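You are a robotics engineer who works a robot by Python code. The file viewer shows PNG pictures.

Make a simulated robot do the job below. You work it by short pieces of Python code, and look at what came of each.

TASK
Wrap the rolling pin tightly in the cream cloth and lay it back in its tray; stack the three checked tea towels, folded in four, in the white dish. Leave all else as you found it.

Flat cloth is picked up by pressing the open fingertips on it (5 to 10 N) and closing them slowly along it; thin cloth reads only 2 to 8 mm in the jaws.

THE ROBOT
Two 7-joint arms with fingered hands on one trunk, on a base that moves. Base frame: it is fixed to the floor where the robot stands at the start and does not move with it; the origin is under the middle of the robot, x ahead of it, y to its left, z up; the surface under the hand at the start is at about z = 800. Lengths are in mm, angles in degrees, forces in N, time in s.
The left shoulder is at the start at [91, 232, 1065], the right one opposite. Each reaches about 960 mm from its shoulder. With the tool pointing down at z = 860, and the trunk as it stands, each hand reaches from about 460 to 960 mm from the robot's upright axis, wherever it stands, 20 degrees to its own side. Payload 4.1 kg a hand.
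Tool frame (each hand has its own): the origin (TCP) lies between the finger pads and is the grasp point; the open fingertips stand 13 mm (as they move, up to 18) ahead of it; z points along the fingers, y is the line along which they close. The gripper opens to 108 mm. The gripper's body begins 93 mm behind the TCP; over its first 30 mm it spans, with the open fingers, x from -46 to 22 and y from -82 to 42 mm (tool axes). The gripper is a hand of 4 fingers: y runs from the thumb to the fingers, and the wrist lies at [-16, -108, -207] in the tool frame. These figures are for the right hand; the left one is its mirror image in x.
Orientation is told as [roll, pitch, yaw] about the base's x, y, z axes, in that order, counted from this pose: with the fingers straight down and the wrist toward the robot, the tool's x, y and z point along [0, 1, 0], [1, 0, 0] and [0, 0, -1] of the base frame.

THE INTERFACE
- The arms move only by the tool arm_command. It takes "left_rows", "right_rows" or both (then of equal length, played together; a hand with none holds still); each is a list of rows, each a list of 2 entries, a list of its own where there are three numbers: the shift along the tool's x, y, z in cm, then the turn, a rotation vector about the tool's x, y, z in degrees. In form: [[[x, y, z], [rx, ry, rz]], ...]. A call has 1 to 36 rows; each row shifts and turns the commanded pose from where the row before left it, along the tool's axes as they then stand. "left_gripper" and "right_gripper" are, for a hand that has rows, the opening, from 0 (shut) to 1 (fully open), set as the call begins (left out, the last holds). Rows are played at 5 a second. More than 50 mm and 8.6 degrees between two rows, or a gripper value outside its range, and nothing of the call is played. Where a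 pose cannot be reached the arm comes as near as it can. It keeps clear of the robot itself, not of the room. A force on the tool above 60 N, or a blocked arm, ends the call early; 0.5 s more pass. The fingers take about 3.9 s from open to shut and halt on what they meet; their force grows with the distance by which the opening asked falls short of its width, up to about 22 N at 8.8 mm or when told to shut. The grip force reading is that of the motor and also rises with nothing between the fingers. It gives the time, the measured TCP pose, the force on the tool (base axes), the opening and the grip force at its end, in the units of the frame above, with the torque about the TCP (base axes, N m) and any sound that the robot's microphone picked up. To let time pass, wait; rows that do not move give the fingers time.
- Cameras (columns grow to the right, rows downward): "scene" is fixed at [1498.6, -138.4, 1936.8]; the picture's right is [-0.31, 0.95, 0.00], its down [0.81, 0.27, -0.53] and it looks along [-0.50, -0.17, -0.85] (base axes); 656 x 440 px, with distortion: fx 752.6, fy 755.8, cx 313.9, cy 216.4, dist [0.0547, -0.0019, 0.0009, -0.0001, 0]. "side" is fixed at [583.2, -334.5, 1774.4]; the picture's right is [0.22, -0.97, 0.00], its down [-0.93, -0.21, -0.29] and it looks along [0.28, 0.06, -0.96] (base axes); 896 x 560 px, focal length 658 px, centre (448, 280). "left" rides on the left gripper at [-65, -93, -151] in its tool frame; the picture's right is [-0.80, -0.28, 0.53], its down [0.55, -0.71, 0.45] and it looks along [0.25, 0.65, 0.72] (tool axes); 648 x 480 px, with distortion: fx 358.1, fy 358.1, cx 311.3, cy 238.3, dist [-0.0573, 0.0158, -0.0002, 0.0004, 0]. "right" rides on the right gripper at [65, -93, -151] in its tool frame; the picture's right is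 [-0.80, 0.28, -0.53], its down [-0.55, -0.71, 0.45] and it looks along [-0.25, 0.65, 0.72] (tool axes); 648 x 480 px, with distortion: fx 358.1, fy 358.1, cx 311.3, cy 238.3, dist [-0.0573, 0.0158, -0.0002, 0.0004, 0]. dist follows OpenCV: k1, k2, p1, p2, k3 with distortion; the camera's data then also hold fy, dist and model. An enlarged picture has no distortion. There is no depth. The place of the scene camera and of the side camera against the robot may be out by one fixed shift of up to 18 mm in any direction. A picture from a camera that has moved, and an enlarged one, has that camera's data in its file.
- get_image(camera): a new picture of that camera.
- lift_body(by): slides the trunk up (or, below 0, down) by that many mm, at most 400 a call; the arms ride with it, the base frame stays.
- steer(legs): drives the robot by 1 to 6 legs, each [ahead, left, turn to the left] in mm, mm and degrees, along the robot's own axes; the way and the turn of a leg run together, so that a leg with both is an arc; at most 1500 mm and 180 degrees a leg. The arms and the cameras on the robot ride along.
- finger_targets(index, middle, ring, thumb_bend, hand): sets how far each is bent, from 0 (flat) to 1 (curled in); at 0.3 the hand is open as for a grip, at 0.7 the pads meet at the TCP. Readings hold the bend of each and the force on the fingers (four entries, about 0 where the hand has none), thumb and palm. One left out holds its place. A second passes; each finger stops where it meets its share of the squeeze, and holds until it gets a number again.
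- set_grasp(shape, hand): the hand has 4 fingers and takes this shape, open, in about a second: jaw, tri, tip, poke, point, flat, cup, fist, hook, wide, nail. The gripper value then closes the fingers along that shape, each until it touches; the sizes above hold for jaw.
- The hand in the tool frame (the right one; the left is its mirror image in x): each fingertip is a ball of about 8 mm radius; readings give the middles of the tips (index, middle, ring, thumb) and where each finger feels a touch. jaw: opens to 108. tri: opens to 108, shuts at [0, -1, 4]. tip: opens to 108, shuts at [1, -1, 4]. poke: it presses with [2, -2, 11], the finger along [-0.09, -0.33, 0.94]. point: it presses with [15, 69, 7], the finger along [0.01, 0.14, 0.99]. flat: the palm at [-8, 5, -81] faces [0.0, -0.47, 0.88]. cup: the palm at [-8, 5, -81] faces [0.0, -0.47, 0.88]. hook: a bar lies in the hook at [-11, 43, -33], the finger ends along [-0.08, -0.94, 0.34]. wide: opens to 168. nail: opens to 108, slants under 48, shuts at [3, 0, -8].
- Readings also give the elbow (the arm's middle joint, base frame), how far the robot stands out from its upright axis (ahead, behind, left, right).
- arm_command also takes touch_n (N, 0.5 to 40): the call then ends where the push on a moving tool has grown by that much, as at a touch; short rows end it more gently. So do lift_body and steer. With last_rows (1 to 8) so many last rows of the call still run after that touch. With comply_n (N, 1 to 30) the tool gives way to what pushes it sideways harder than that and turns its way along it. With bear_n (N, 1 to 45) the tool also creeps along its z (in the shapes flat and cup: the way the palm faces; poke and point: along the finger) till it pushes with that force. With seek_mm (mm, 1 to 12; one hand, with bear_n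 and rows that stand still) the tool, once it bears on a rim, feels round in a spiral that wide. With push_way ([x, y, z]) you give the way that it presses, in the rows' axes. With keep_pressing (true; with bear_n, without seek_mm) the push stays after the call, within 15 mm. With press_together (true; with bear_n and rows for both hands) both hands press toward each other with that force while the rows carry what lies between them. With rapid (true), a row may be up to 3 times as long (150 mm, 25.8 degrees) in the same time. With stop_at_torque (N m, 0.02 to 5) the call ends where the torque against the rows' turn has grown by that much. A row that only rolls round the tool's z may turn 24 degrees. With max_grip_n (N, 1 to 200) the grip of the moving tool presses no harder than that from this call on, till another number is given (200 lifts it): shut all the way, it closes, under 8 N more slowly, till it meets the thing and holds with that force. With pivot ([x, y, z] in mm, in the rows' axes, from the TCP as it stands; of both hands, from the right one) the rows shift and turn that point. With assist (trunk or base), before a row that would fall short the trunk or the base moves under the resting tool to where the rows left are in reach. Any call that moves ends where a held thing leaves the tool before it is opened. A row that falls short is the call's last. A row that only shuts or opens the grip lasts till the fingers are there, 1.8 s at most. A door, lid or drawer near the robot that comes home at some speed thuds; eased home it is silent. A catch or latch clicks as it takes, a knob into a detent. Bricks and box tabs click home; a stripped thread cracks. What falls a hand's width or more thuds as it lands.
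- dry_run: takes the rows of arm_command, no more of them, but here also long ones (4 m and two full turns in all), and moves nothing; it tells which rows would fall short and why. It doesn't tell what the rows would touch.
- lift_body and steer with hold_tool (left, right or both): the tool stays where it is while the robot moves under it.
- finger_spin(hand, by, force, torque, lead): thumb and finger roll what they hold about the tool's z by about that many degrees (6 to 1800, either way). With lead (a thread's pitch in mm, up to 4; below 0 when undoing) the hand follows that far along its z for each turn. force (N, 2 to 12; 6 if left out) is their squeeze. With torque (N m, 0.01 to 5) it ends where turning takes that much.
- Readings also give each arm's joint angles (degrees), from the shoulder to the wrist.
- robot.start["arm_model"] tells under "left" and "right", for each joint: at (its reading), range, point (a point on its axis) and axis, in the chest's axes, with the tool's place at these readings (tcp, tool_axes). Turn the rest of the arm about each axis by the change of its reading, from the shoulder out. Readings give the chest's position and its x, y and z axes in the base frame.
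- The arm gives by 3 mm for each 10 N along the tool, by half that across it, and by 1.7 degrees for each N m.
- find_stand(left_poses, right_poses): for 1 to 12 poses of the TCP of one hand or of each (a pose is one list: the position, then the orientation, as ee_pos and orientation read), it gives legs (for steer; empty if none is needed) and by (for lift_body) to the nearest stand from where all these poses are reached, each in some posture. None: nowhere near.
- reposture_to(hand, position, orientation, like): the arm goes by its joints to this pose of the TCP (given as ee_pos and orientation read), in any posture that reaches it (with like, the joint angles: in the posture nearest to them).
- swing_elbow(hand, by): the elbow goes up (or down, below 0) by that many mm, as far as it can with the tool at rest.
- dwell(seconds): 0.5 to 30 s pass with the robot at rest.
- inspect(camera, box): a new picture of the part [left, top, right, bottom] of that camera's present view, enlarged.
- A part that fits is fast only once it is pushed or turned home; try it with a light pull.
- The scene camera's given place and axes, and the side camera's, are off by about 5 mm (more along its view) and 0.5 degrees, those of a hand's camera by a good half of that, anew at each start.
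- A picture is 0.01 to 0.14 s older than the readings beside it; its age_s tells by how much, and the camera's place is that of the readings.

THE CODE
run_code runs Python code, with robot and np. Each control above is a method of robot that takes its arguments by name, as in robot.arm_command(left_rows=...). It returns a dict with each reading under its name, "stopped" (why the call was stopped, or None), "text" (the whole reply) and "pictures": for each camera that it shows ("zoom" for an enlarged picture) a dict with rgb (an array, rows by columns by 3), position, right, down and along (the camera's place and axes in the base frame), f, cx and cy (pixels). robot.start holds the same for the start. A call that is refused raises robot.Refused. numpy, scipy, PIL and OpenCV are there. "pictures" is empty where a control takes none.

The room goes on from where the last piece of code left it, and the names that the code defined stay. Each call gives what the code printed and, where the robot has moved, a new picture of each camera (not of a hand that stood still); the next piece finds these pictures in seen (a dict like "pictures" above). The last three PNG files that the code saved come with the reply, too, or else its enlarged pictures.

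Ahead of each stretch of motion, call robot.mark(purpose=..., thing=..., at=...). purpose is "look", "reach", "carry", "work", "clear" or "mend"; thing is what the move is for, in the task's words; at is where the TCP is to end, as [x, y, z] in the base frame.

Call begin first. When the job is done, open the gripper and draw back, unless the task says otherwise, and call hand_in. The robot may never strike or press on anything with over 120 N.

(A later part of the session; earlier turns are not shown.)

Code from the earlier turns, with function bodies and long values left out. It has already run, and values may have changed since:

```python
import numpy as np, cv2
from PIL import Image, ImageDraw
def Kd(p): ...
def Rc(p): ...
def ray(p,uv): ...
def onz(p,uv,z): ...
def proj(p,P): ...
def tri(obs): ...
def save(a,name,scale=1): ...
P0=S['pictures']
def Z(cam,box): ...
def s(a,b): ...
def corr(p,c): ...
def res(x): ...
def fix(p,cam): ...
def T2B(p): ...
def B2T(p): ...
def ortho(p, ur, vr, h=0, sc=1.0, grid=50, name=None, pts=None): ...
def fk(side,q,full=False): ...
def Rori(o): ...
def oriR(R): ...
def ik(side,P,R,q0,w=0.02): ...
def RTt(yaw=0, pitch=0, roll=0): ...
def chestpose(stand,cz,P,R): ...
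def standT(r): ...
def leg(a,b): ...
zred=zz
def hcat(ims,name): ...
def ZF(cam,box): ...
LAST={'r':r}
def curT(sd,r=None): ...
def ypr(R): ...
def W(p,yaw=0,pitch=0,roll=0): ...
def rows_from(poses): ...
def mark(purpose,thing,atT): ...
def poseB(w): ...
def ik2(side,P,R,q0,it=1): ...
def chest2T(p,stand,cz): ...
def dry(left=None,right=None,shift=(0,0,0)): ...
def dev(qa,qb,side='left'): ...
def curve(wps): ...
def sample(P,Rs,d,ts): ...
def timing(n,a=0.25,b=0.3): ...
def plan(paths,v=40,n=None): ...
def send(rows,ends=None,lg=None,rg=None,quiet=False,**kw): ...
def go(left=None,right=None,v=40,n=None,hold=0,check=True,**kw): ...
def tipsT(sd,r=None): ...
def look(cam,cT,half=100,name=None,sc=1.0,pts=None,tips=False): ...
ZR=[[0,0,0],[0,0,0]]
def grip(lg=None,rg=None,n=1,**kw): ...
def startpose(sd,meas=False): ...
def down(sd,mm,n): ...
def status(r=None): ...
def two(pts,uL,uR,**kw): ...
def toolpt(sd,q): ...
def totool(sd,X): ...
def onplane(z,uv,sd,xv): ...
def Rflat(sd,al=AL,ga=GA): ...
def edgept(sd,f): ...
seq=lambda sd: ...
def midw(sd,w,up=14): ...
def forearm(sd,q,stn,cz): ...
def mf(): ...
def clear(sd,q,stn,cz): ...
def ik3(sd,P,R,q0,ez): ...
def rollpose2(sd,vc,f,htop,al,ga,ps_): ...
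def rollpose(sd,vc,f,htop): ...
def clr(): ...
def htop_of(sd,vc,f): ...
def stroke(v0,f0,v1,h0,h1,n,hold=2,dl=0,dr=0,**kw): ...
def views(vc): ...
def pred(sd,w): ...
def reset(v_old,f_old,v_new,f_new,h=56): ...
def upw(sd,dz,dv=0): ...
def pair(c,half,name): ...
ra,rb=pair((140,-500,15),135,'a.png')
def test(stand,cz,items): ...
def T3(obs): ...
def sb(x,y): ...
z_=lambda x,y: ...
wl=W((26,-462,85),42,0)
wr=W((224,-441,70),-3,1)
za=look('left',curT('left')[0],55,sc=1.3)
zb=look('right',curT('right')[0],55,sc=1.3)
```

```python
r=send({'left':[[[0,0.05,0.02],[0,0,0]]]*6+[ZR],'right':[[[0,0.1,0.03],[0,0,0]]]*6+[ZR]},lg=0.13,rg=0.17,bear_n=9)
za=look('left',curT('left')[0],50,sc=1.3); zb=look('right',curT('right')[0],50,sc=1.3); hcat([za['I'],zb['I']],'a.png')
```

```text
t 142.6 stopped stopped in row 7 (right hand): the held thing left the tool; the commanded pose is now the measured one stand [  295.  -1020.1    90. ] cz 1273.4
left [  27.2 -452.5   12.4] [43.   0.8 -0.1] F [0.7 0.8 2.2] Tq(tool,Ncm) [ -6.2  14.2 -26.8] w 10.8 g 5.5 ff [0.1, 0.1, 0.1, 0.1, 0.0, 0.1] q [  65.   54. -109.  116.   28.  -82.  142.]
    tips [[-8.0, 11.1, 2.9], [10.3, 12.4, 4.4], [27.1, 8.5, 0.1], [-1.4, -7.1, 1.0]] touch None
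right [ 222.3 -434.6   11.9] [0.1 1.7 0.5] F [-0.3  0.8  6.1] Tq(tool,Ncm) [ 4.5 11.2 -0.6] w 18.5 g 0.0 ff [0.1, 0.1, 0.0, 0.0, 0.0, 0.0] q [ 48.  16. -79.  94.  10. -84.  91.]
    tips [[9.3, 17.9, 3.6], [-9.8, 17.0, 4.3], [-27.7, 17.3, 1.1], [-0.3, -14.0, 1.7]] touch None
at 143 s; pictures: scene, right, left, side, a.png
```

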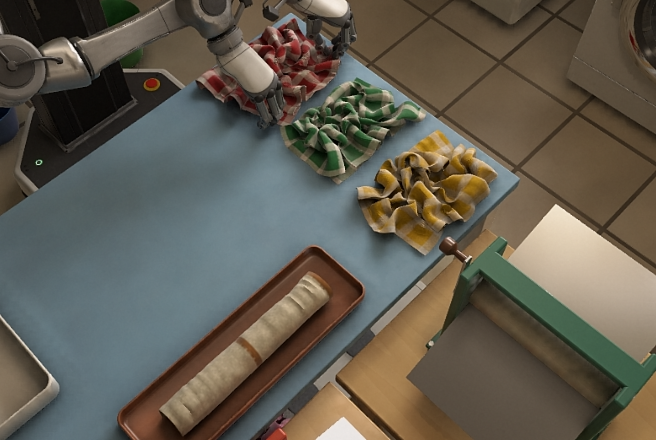

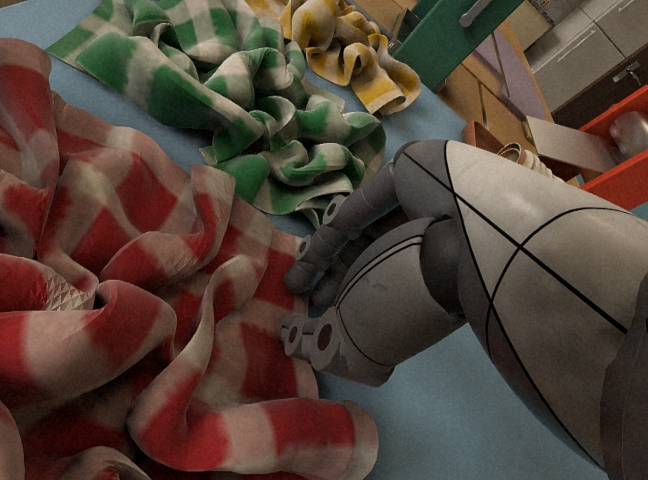

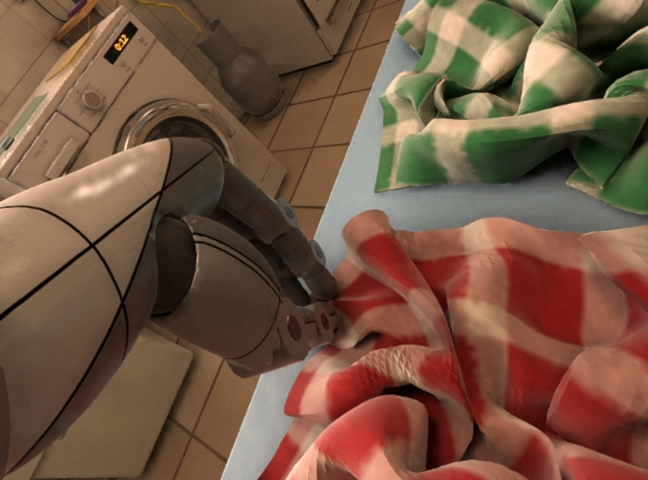

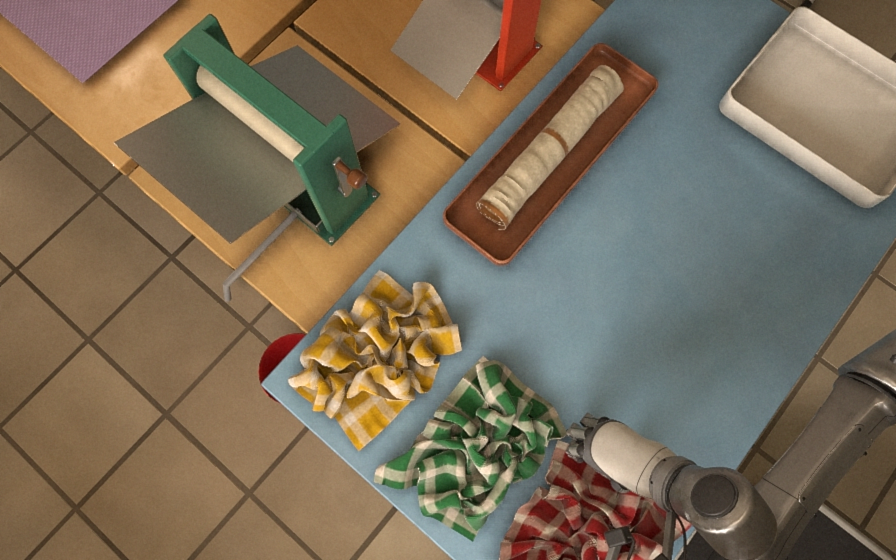

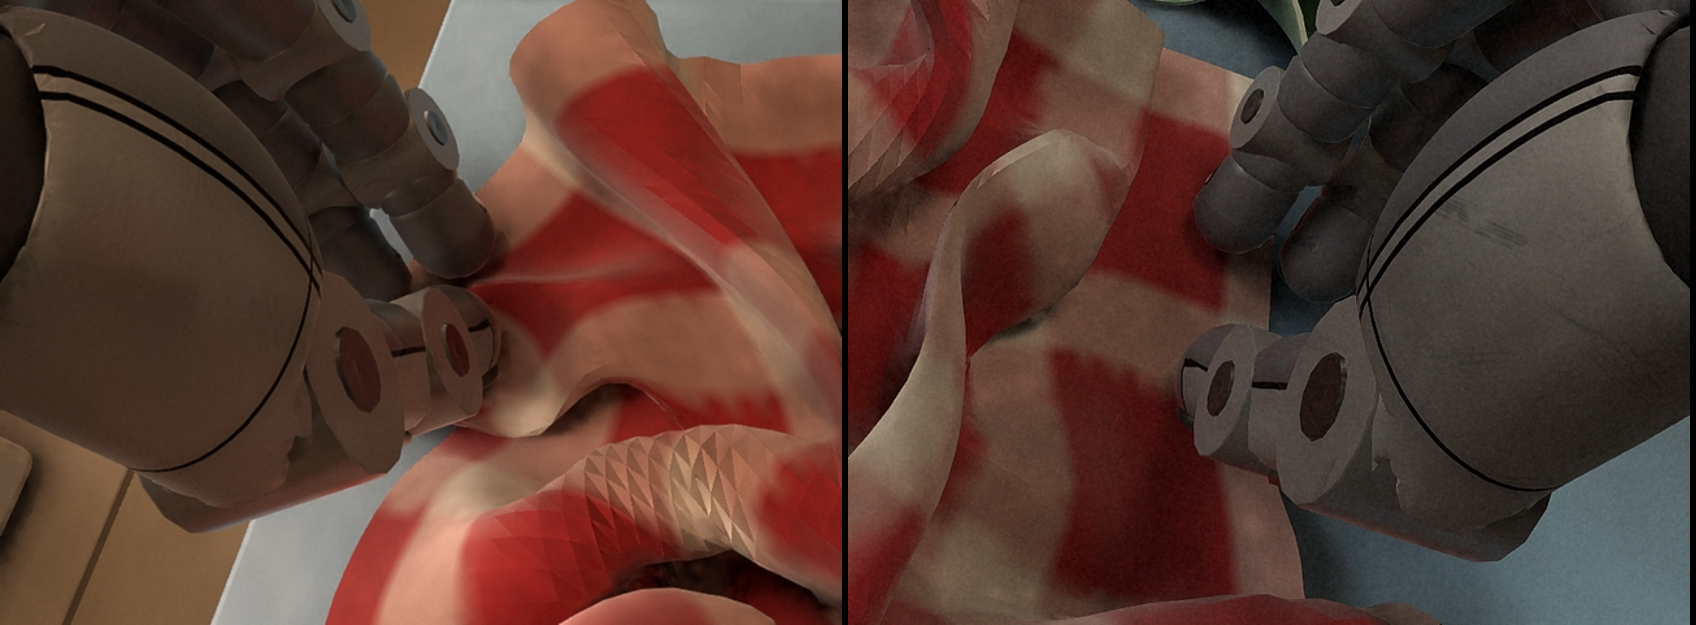

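```python
import inspect as _i
status()
```

```text
t 142.6 stopped stopped in row 7 (right hand): the held thing left the tool; the commanded pose is now the measured one stand [  295.  -1020.1    90. ] cz 1273.4
left [  27.2 -452.5   12.4] [43.   0.8 -0.1] F [0.7 0.8 2.2] Tq(tool,Ncm) [ -6.2  14.2 -26.8] w 10.8 g 5.5 ff [0.1, 0.1, 0.1, 0.1, 0.0, 0.1] q [  65.   54. -109.  116.   28.  -82.  142.]
    tips [[-8.0, 11.1, 2.9], [10.3, 12.4, 4.4], [27.1, 8.5, 0.1], [-1.4, -7.1, 1.0]] touch None
right [ 222.3 -434.6   11.9] [0.1 1.7 0.5] F [-0.3  0.8  6.1] Tq(tool,Ncm) [ 4.5 11.2 -0.6] w 18.5 g 0.0 ff [0.1, 0.1, 0.0, 0.0, 0.0, 0.0] q [ 48.  16. -79.  94.  10. -84.  91.]
    tips [[9.3, 17.9, 3.6], [-9.8, 17.0, 4.3], [-27.7, 17.3, 1.1], [-0.3, -14.0, 1.7]] touch None
at 143 s; pictures: none, as the robot has not moved
```

```python
a,b=pair((140,-440,10),170,'a.png')
l=robot.get_image(camera='left')['pictures']['left']; r_=robot.get_image(camera='right')['pictures']['right']
hcat([Image.fromarray(l['rgb']),Image.fromarray(r_['rgb'])],'b.png')
s=robot.get_image(camera='side')['pictures']['side']; sc=robot.get_image(camera='scene')['pictures']['scene']
hcat([Image.fromarray(s['rgb']),Image.fromarray(sc['rgb'])],'c.png')
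```

```text
at 143 s; pictures: a.png, b.png, c.png
```

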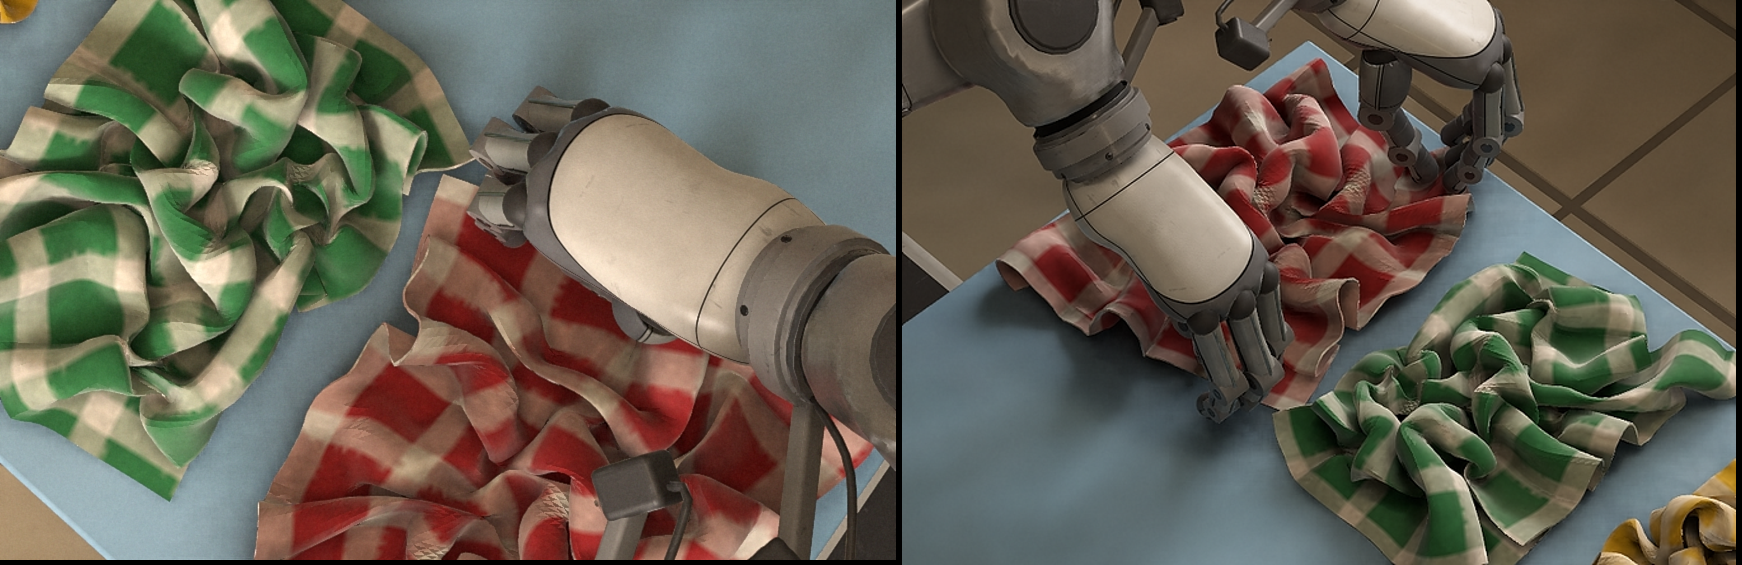

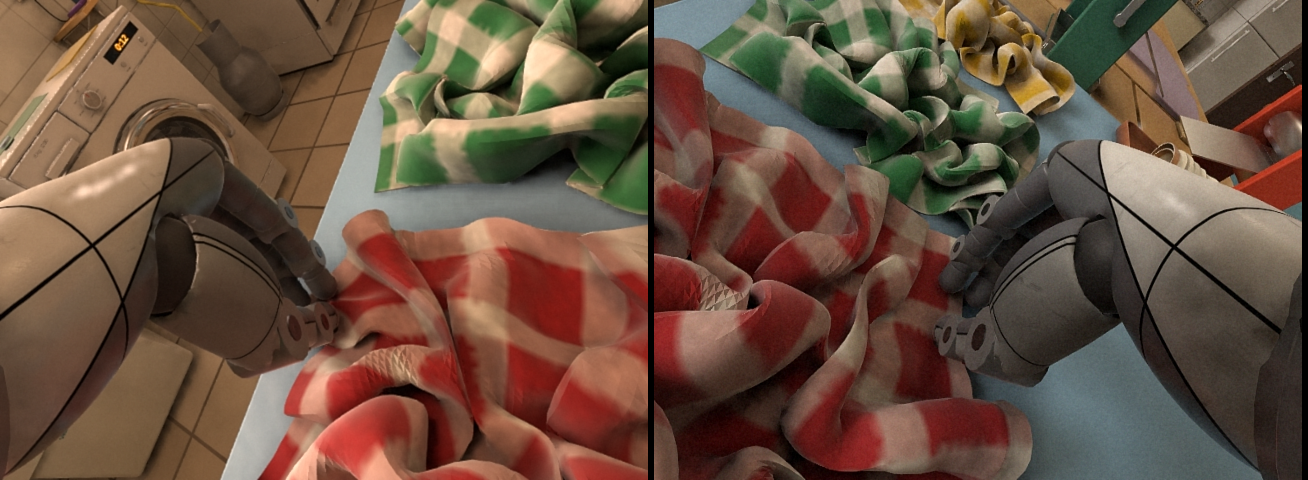

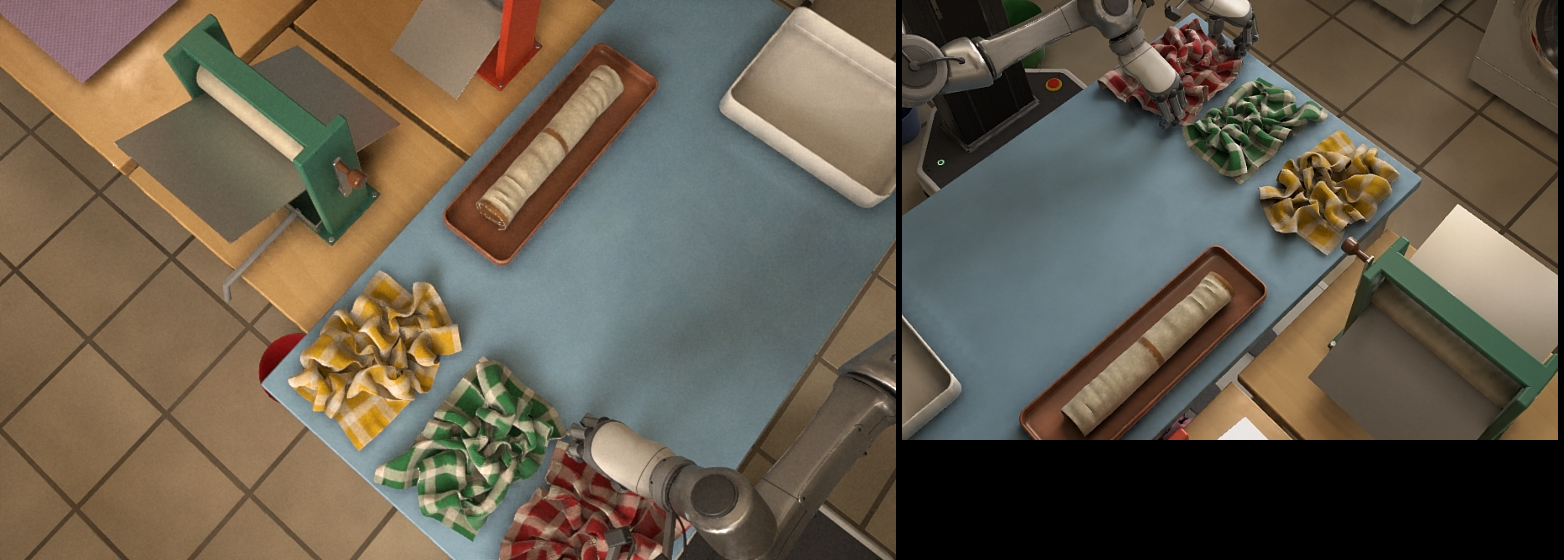

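```python
zr=look('right',(205,-425,5),75,tips=True,name='a.png',sc=1.6)
zs=look('scene',(215,-430,5),75,tips=True,sc=1.6)
zd=look('side',(205,-410,5),75,tips=True,sc=1.25)
hcat([zs['I'],zd['I']],'b.png')
hcat([ortho(zr,(140,270),(-520,-350),h=2,sc=4,grid=20),ortho(zs,(140,270),(-520,-350),h=2,sc=4,grid=20)],'c.png')
```

```text
at 143 s; pictures: a.png, c.png
```

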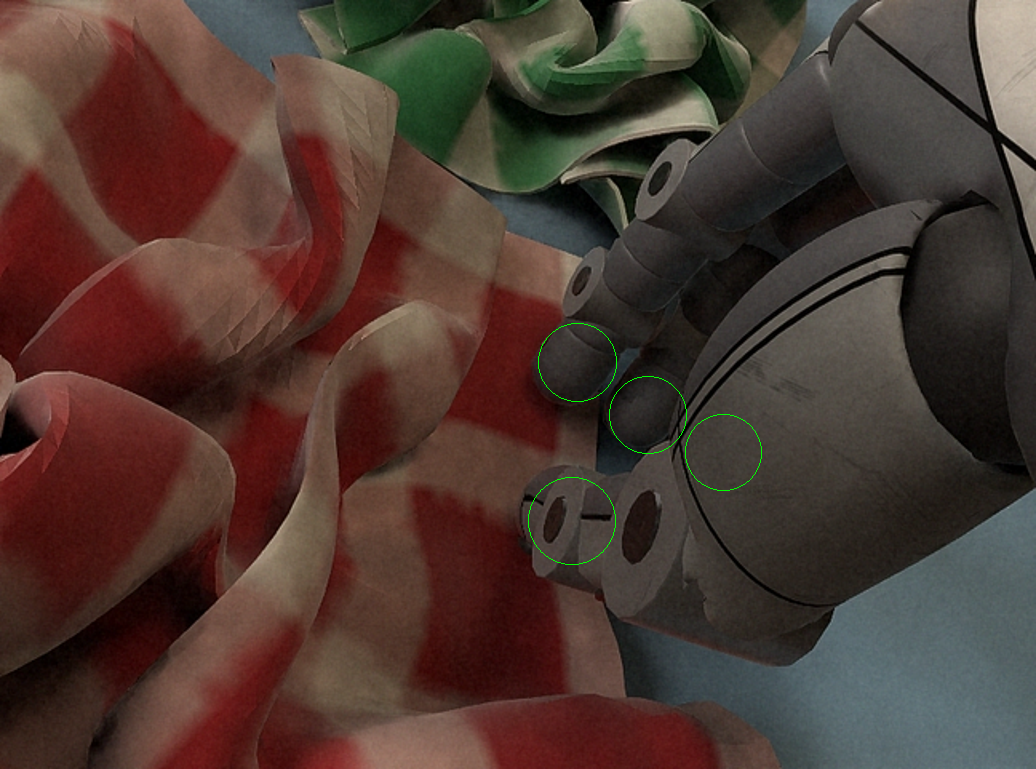

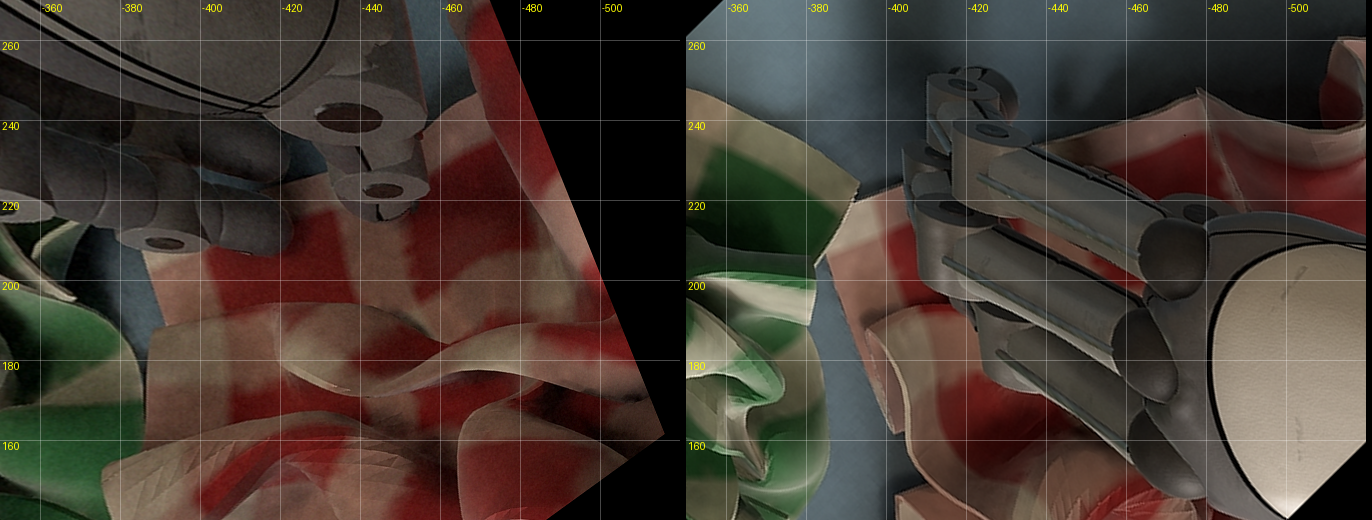

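View b.png

```text
The path b.png is not an absolute path, it should start with `/`. Maybe you meant /b.png?
```

```python
import os; print(os.getcwd())
hcat([zd['I'],ortho(zd,(140,270),(-500,-340),h=2,sc=5,grid=20)],'a.png')
zl=look('left',(35,-445,5),60,tips=True,name='b.png',sc=1.5)
```

```text
/workdir/runs/start0
at 143 s; pictures: a.png, b.png
```

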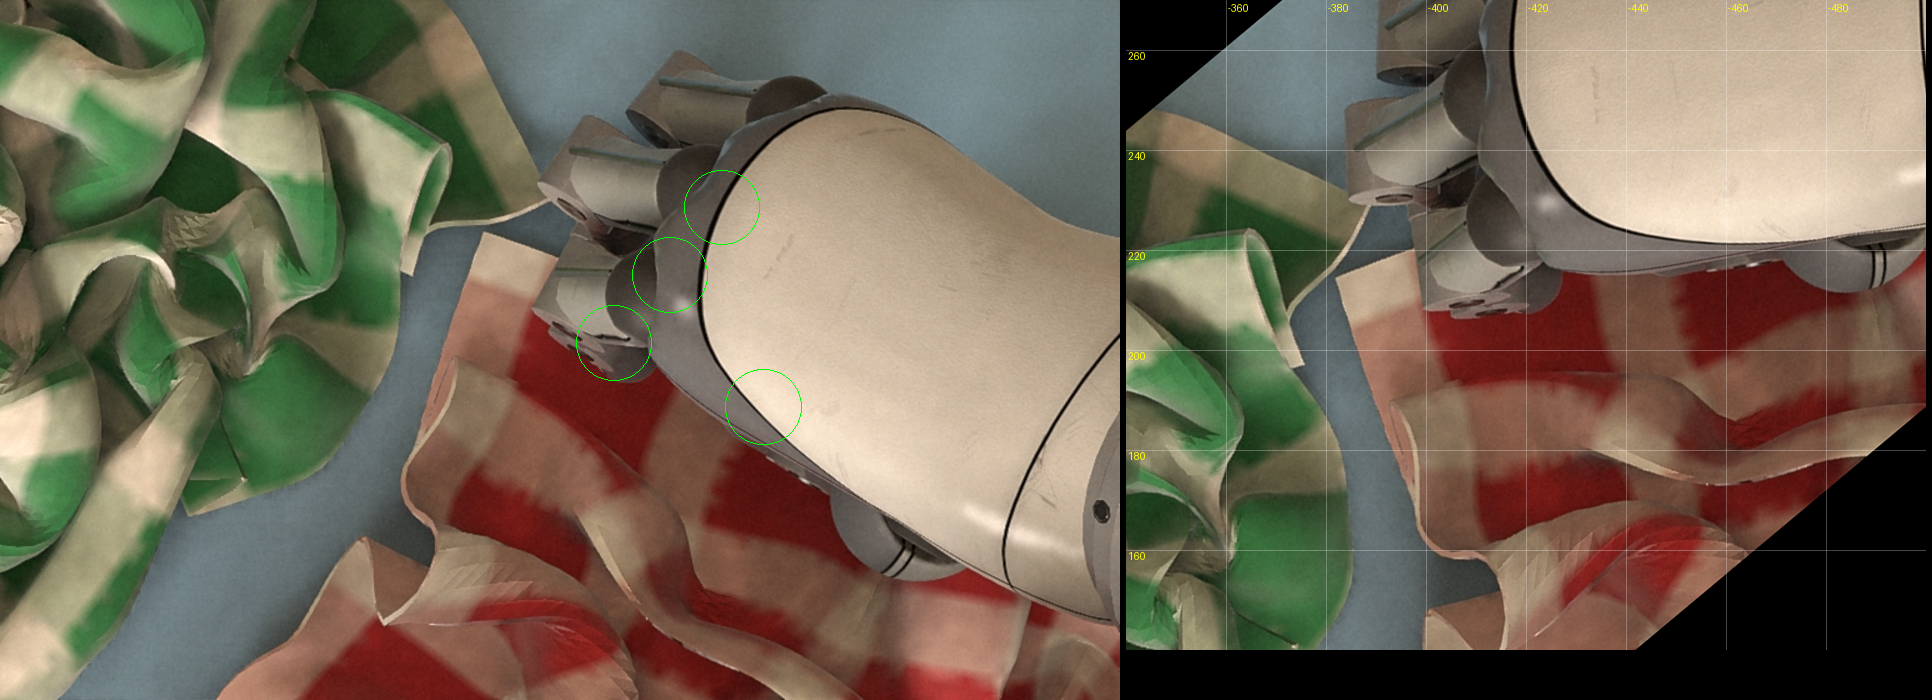

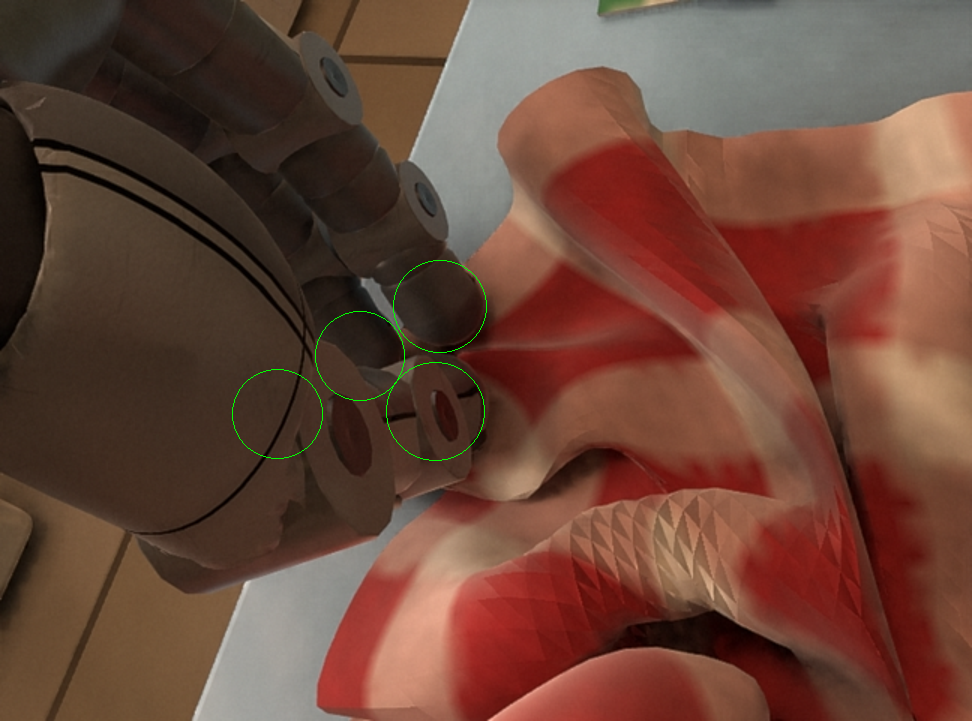

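```python
mark('mend','red tea towel',(211,-429,13))
r=go(right=[W((221,-434,27),4,1),W((213,-430,33),14,0),W((211,-429,19),17,0)],n=7,rg=50/108,quiet=True)
r=send({'right':[ZR]*5},bear_n=8)
zr=look('right',(205,-425,5),75,tips=True,name='a.png',sc=1.4)
```

```text
t 146.6 stopped None stand [  295.  -1020.3    90. ] cz 1273.6
left [  27.3 -452.7   13.1] [43.   0.8 -0.1] F [0.4 0.7 5. ] Tq(tool,Ncm) [ -4.5  15.7 -26.8] w 9.5 g 0.1 ff [0.1, 0.0, 0.1, 0.0, 0.0, 0.0] q [  65.   54. -109.  116.   28.  -82.  142.]
    tips [[-8.6, 12.8, 3.6], [10.3, 12.4, 4.4], [26.9, 7.6, -0.3], [-0.5, -11.6, 2.0]] touch None
right [ 211.8 -428.7   11.8] [17.2 -0.2 -0.2] F [1.1 0.2 7.2] Tq(tool,Ncm) [  5.   18.3 -33.1] w 51.0 g 0.0 ff [0.1, 0.9, 0.1, 0.0, 0.0, 0.0] q [ 51.  19. -80.  94.  16. -71.  77.]
    tips [[9.4, 32.9, 3.5], [-10.7, 32.8, 4.6], [-28.3, 32.8, 1.0], [-2.9, -34.1, 2.2]] touch [None, [-13.1, 30.7, 13.2], None, None]
at 147 s; pictures: scene, right, side, a.png
```

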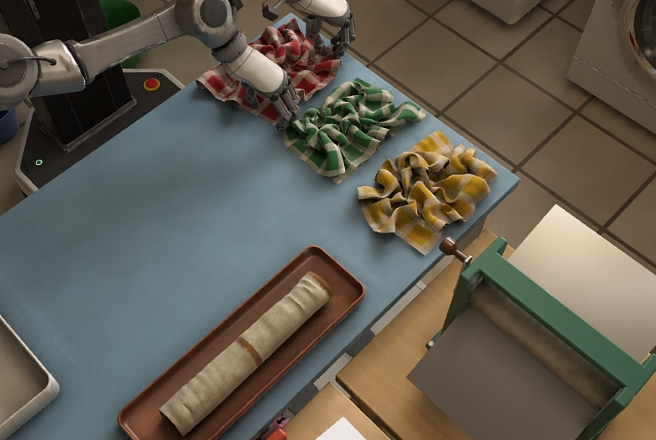

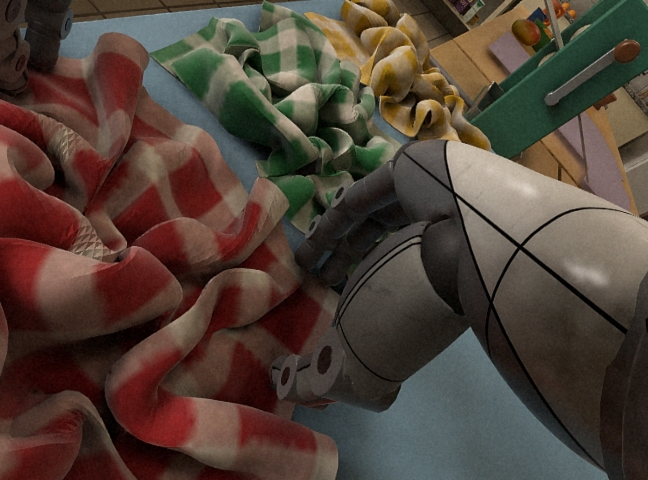

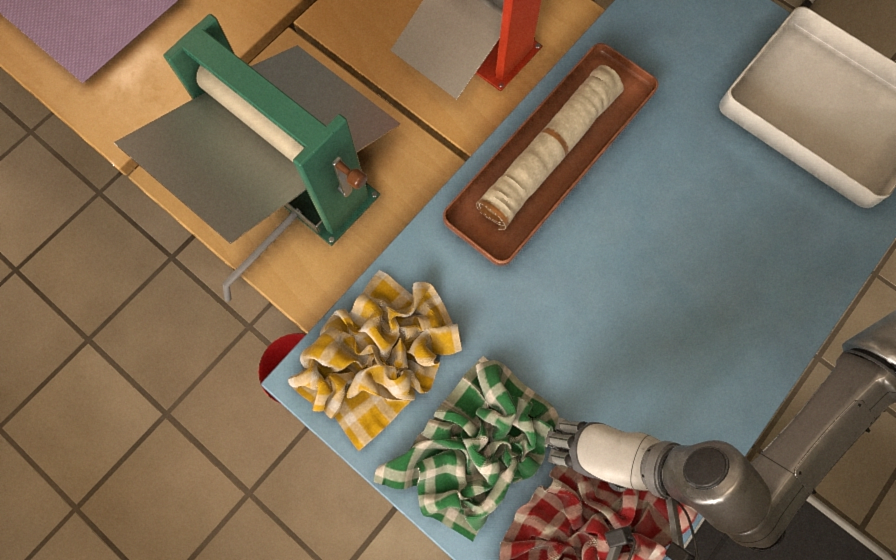

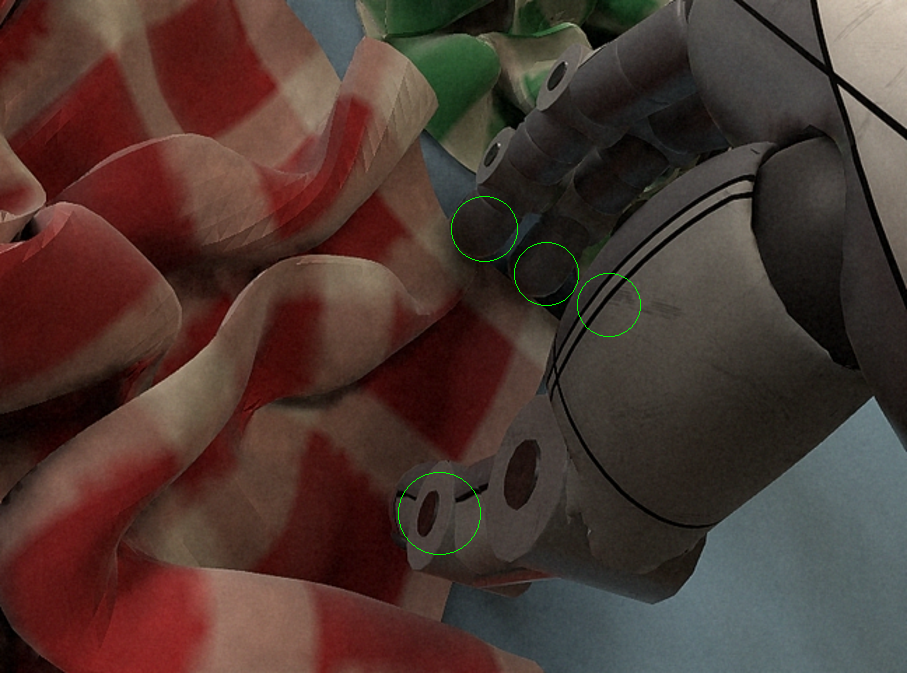

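```python
zd=look('side',(205,-425,5),75,tips=True,sc=1.0)
zs=look('scene',(215,-430,5),75,tips=True,sc=1.3)
tp=tipsT('right'); print(tp)
hcat([ortho(zr,(140,270),(-520,-350),h=2,sc=4,grid=20,pts=tp),ortho(zd,(140,270),(-520,-350),h=2,sc=4,grid=20,pts=tp),ortho(zs,(140,270),(-520,-350),h=2,sc=4,grid=20,pts=tp)],'a.png')
zl=look('left',(35,-445,5),60,tips=True,name='b.png',sc=1.5)
print(LAST['r']['text'])
```

```text
[[ 193.1 -400.1    8.2]
 [ 212.4 -394.3    7.1]
 [ 229.2 -389.    10.8]
 [ 224.7 -460.5    9.7]]
t: 146.6
left_ee_pos: [476.0, -452.7, 814.1]
left_orientation: [-0.1, -0.8, 106.3]
left_ft_force: [0.7, 0.4, 5.0]
left_mean force: [1.03, 0.8, 4.12]
left_ft_torque: [0.0, 0.16, 0.27]
left_width: 9.5
left_grasp_force: 0.1
left_shape: jaw
left_bend: [0.66, 0.67, 0.7, 0.67]
left_finger forces: [0.1, 0.0, 0.1, 0.0, 0.0, 0.0]
left_fingertips: [[-8.6, 12.8, 3.6], [10.3, 12.4, 4.4], [26.9, 7.6, -0.3], [-0.5, -11.6, 2.0]]
left_joint angles: [65.1, 53.6, -108.6, 115.8, 28.1, -82.0, 142.4]
left_elbow: [207.0, -527.0, 1206.0]
right_ee_pos: [651.6, -514.2, 812.8]
right_orientation: [-0.2, 0.2, 80.5]
right_ft_force: [1.1, -0.3, 7.2]
right_mean force: [1.22, -0.17, 5.9]
right_ft_torque: [-0.02, 0.19, 0.33]
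right_width: 51.0
right_grasp_force: 0.0
right_shape: jaw
right_bend: [0.51, 0.51, 0.51, 0.51]
right_finger forces: [0.1, 0.9, 0.1, 0.0, 0.0, 0.0]
right_fingertips: [[9.4, 32.9, 3.5], [-10.7, 32.8, 4.6], [-28.3, 32.8, 1.0], [-2.9, -34.1, 2.2]]
right_touch: [-, [-13.1, 30.7, 13.2], -, -]
right_joint angles: [50.9, 19.0, -80.1, 94.2, 15.9, -71.0, 77.4]
right_elbow: [892.0, -862.0, 1049.0]
right joints allow a turn about the tool's z of: [20.0, -60.0]
trunk travel left (down, up): [-780.0, 160.0]
robot x, y, heading: [460.1, -1080.0, 63.3]
stands out: [660.0, 290.0, 560.0, 350.0]
chest position: [460.8, -1075.3, 1273.6]
chest axes: [[0.4467, 0.8947, -0.0032], [-0.8947, 0.4467, -0.0009], [0.0007, 0.0033, 1.0]]
at 147 s; pictures: b.png
```

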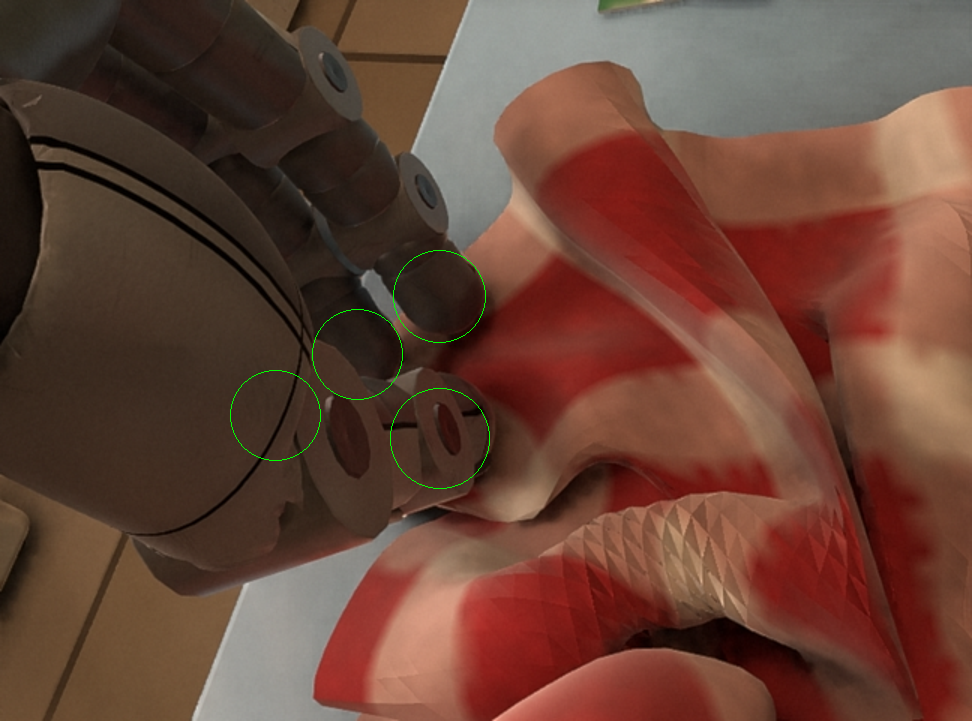

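View /workdir/runs/start0/a.png

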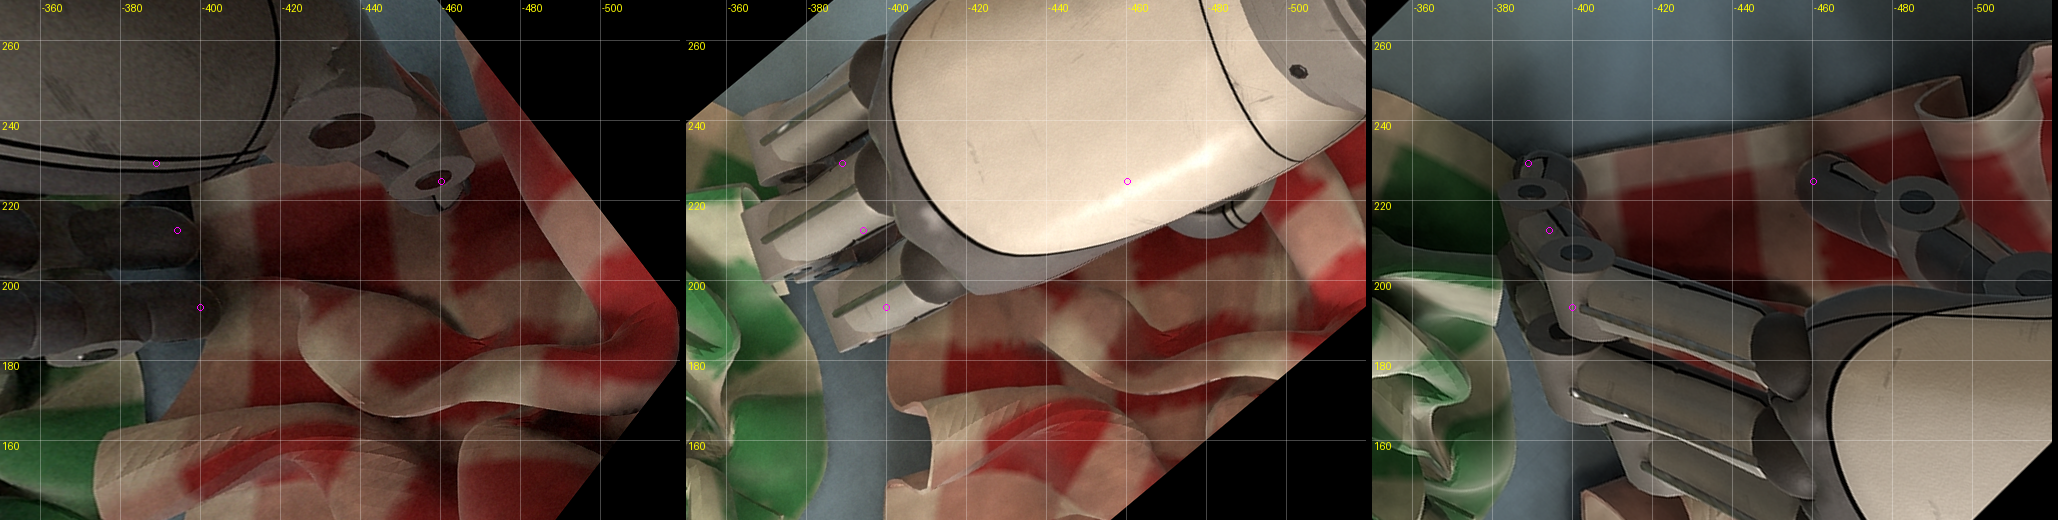

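```python
mark('mend','red tea towel',(219,-443,13))
r=go(right=[W((212,-430,21),16,0.5),W((218,-441,23),11,1),W((219,-443,18),10,1)],n=5)
r=send({'right':[ZR]*6},bear_n=10)
zr=look('right',(212,-438,5),70,tips=True,sc=1.2)
zs=look('scene',(220,-440,5),70,tips=True,sc=1.3)
hcat([zr['I'],zs['I']],'a.png')
```

```text
t 147.8 stopped None stand [  295.1 -1020.2    90. ] cz 1273.6
left [  27.2 -452.5   13.1] [43.   0.8 -0.1] F [0.5 0.9 4.4] Tq(tool,Ncm) [ -3.9  17.  -27.8] w 9.5 g 0.2 ff [0.0, 0.0, 0.0, 0.0, 0.1, 0.0] q [  65.   54. -109.  116.   28.  -82.  142.]
    tips [[-8.6, 12.8, 3.6], [10.3, 12.4, 4.4], [26.9, 7.6, -0.3], [-0.5, -11.6, 2.0]] touch None
right [ 219.1 -442.9   15. ] [9.9 1.1 0.1] F [0.2 0.3 0.5] Tq(tool,Ncm) [ 22.    7.2 -12.8] w 50.5 g 0.1 ff [0.1, 0.0, 0.0, 0.1, 0.1, 0.1] q [ 48.  18. -79.  97.  11. -78.  84.]
    tips [[9.4, 32.9, 3.5], [-10.7, 32.8, 4.6], [-28.3, 32.8, 1.0], [-3.1, -32.8, 2.7]] touch None
t 149.2 stopped None stand [  295.  -1020.3    90. ] cz 1273.6
left [  27.3 -452.7   13.1] [43.   0.8 -0.1] F [0.4 1.3 4.6] Tq(tool,Ncm) [ -3.2  18.2 -27.7] w 9.2 g 0.6 ff [0.0, 0.1, 0.0, 0.0, 0.0, 0.0] q [  65.   54. -109.  116.   28.  -82.  142.]
    tips [[-8.6, 12.8, 3.6], [10.3, 12.4, 4.4], [26.9, 7.6, -0.3], [-0.5, -11.6, 2.0]] touch None
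right [ 219.  -442.8   12.6] [10.   1.   0.2] F [ 0.8  0.6 10.4] Tq(tool,Ncm) [ 37.6  14.1 -17.6] w 49.8 g 0.0 ff [0.1, 0.0, 0.1, 0.0, 0.0, 0.1] q [ 48.  18. -79.  97.  11. -78.  83.]
    tips [[9.4, 32.9, 3.5], [-10.7, 32.8, 4.6], [-28.3, 32.8, 1.0], [-3.1, -32.8, 2.7]] touch None
at 149 s; pictures: scene, right, side, a.png
```

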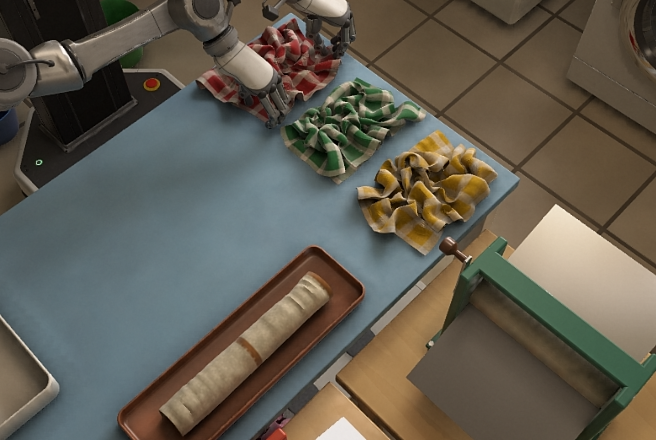

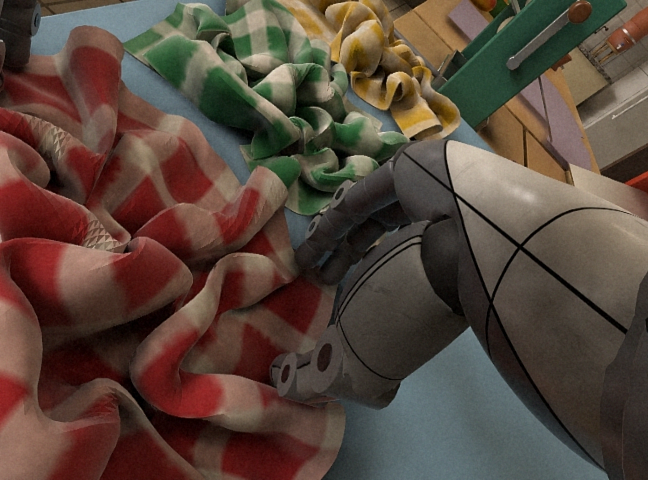

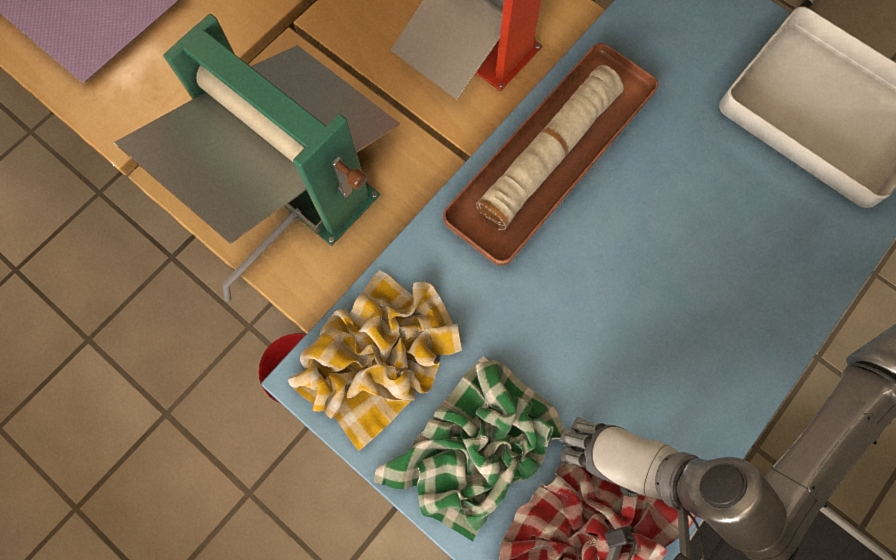

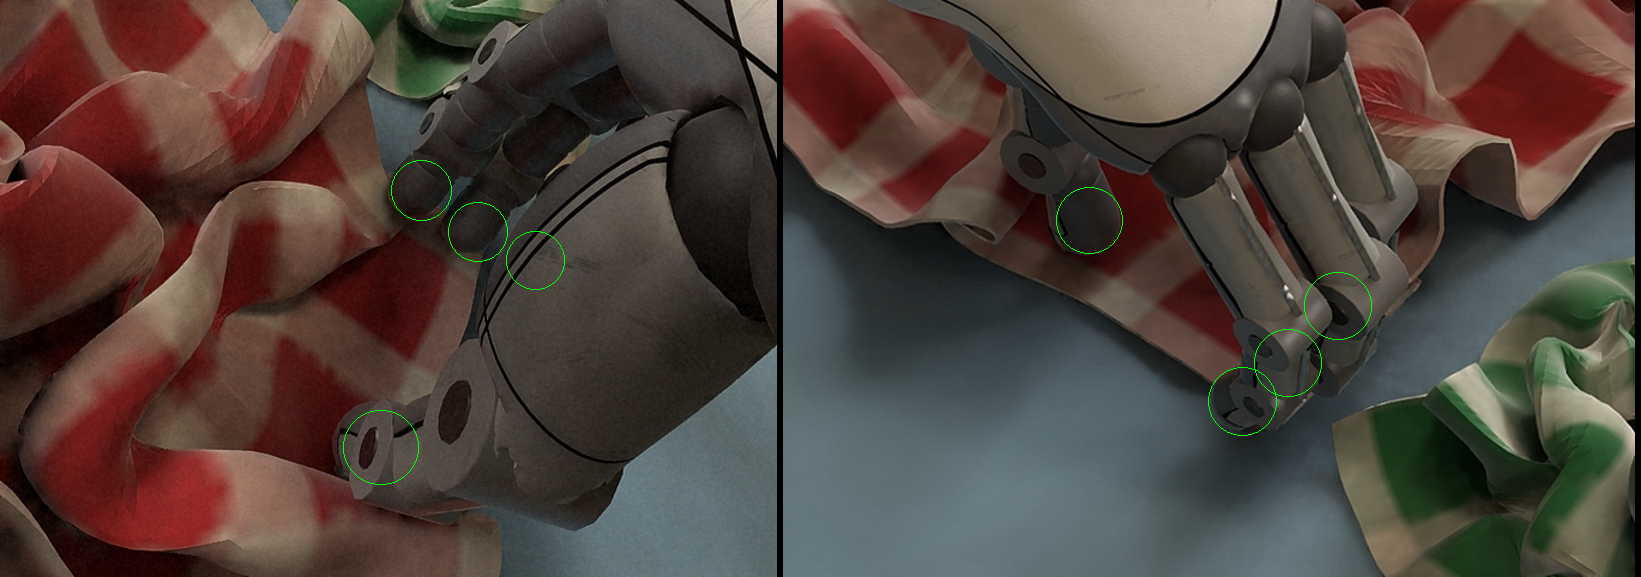

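```python
zd=look('side',(210,-425,5),60,tips=True,sc=1.0)
tp=tipsT('right'); print(tp)
I=hcat([ortho(zr,(160,260),(-490,-380),h=2,sc=6,grid=10,pts=tp),ortho(zd,(160,260),(-490,-380),h=2,sc=6,grid=10,pts=tp)],'c.png')
z2=look('right',(213,-413,3),28,tips=True,name='d.png',sc=1.3,pts=[(t[0],t[1],1.5) for t in tp])
```

```text
[[ 204.  -412.     9.7]
 [ 223.8 -408.6    8.5]
 [ 241.2 -405.6   12.1]
 [ 227.7 -474.5    9.3]]
at 149 s; pictures: c.png, d.png
```

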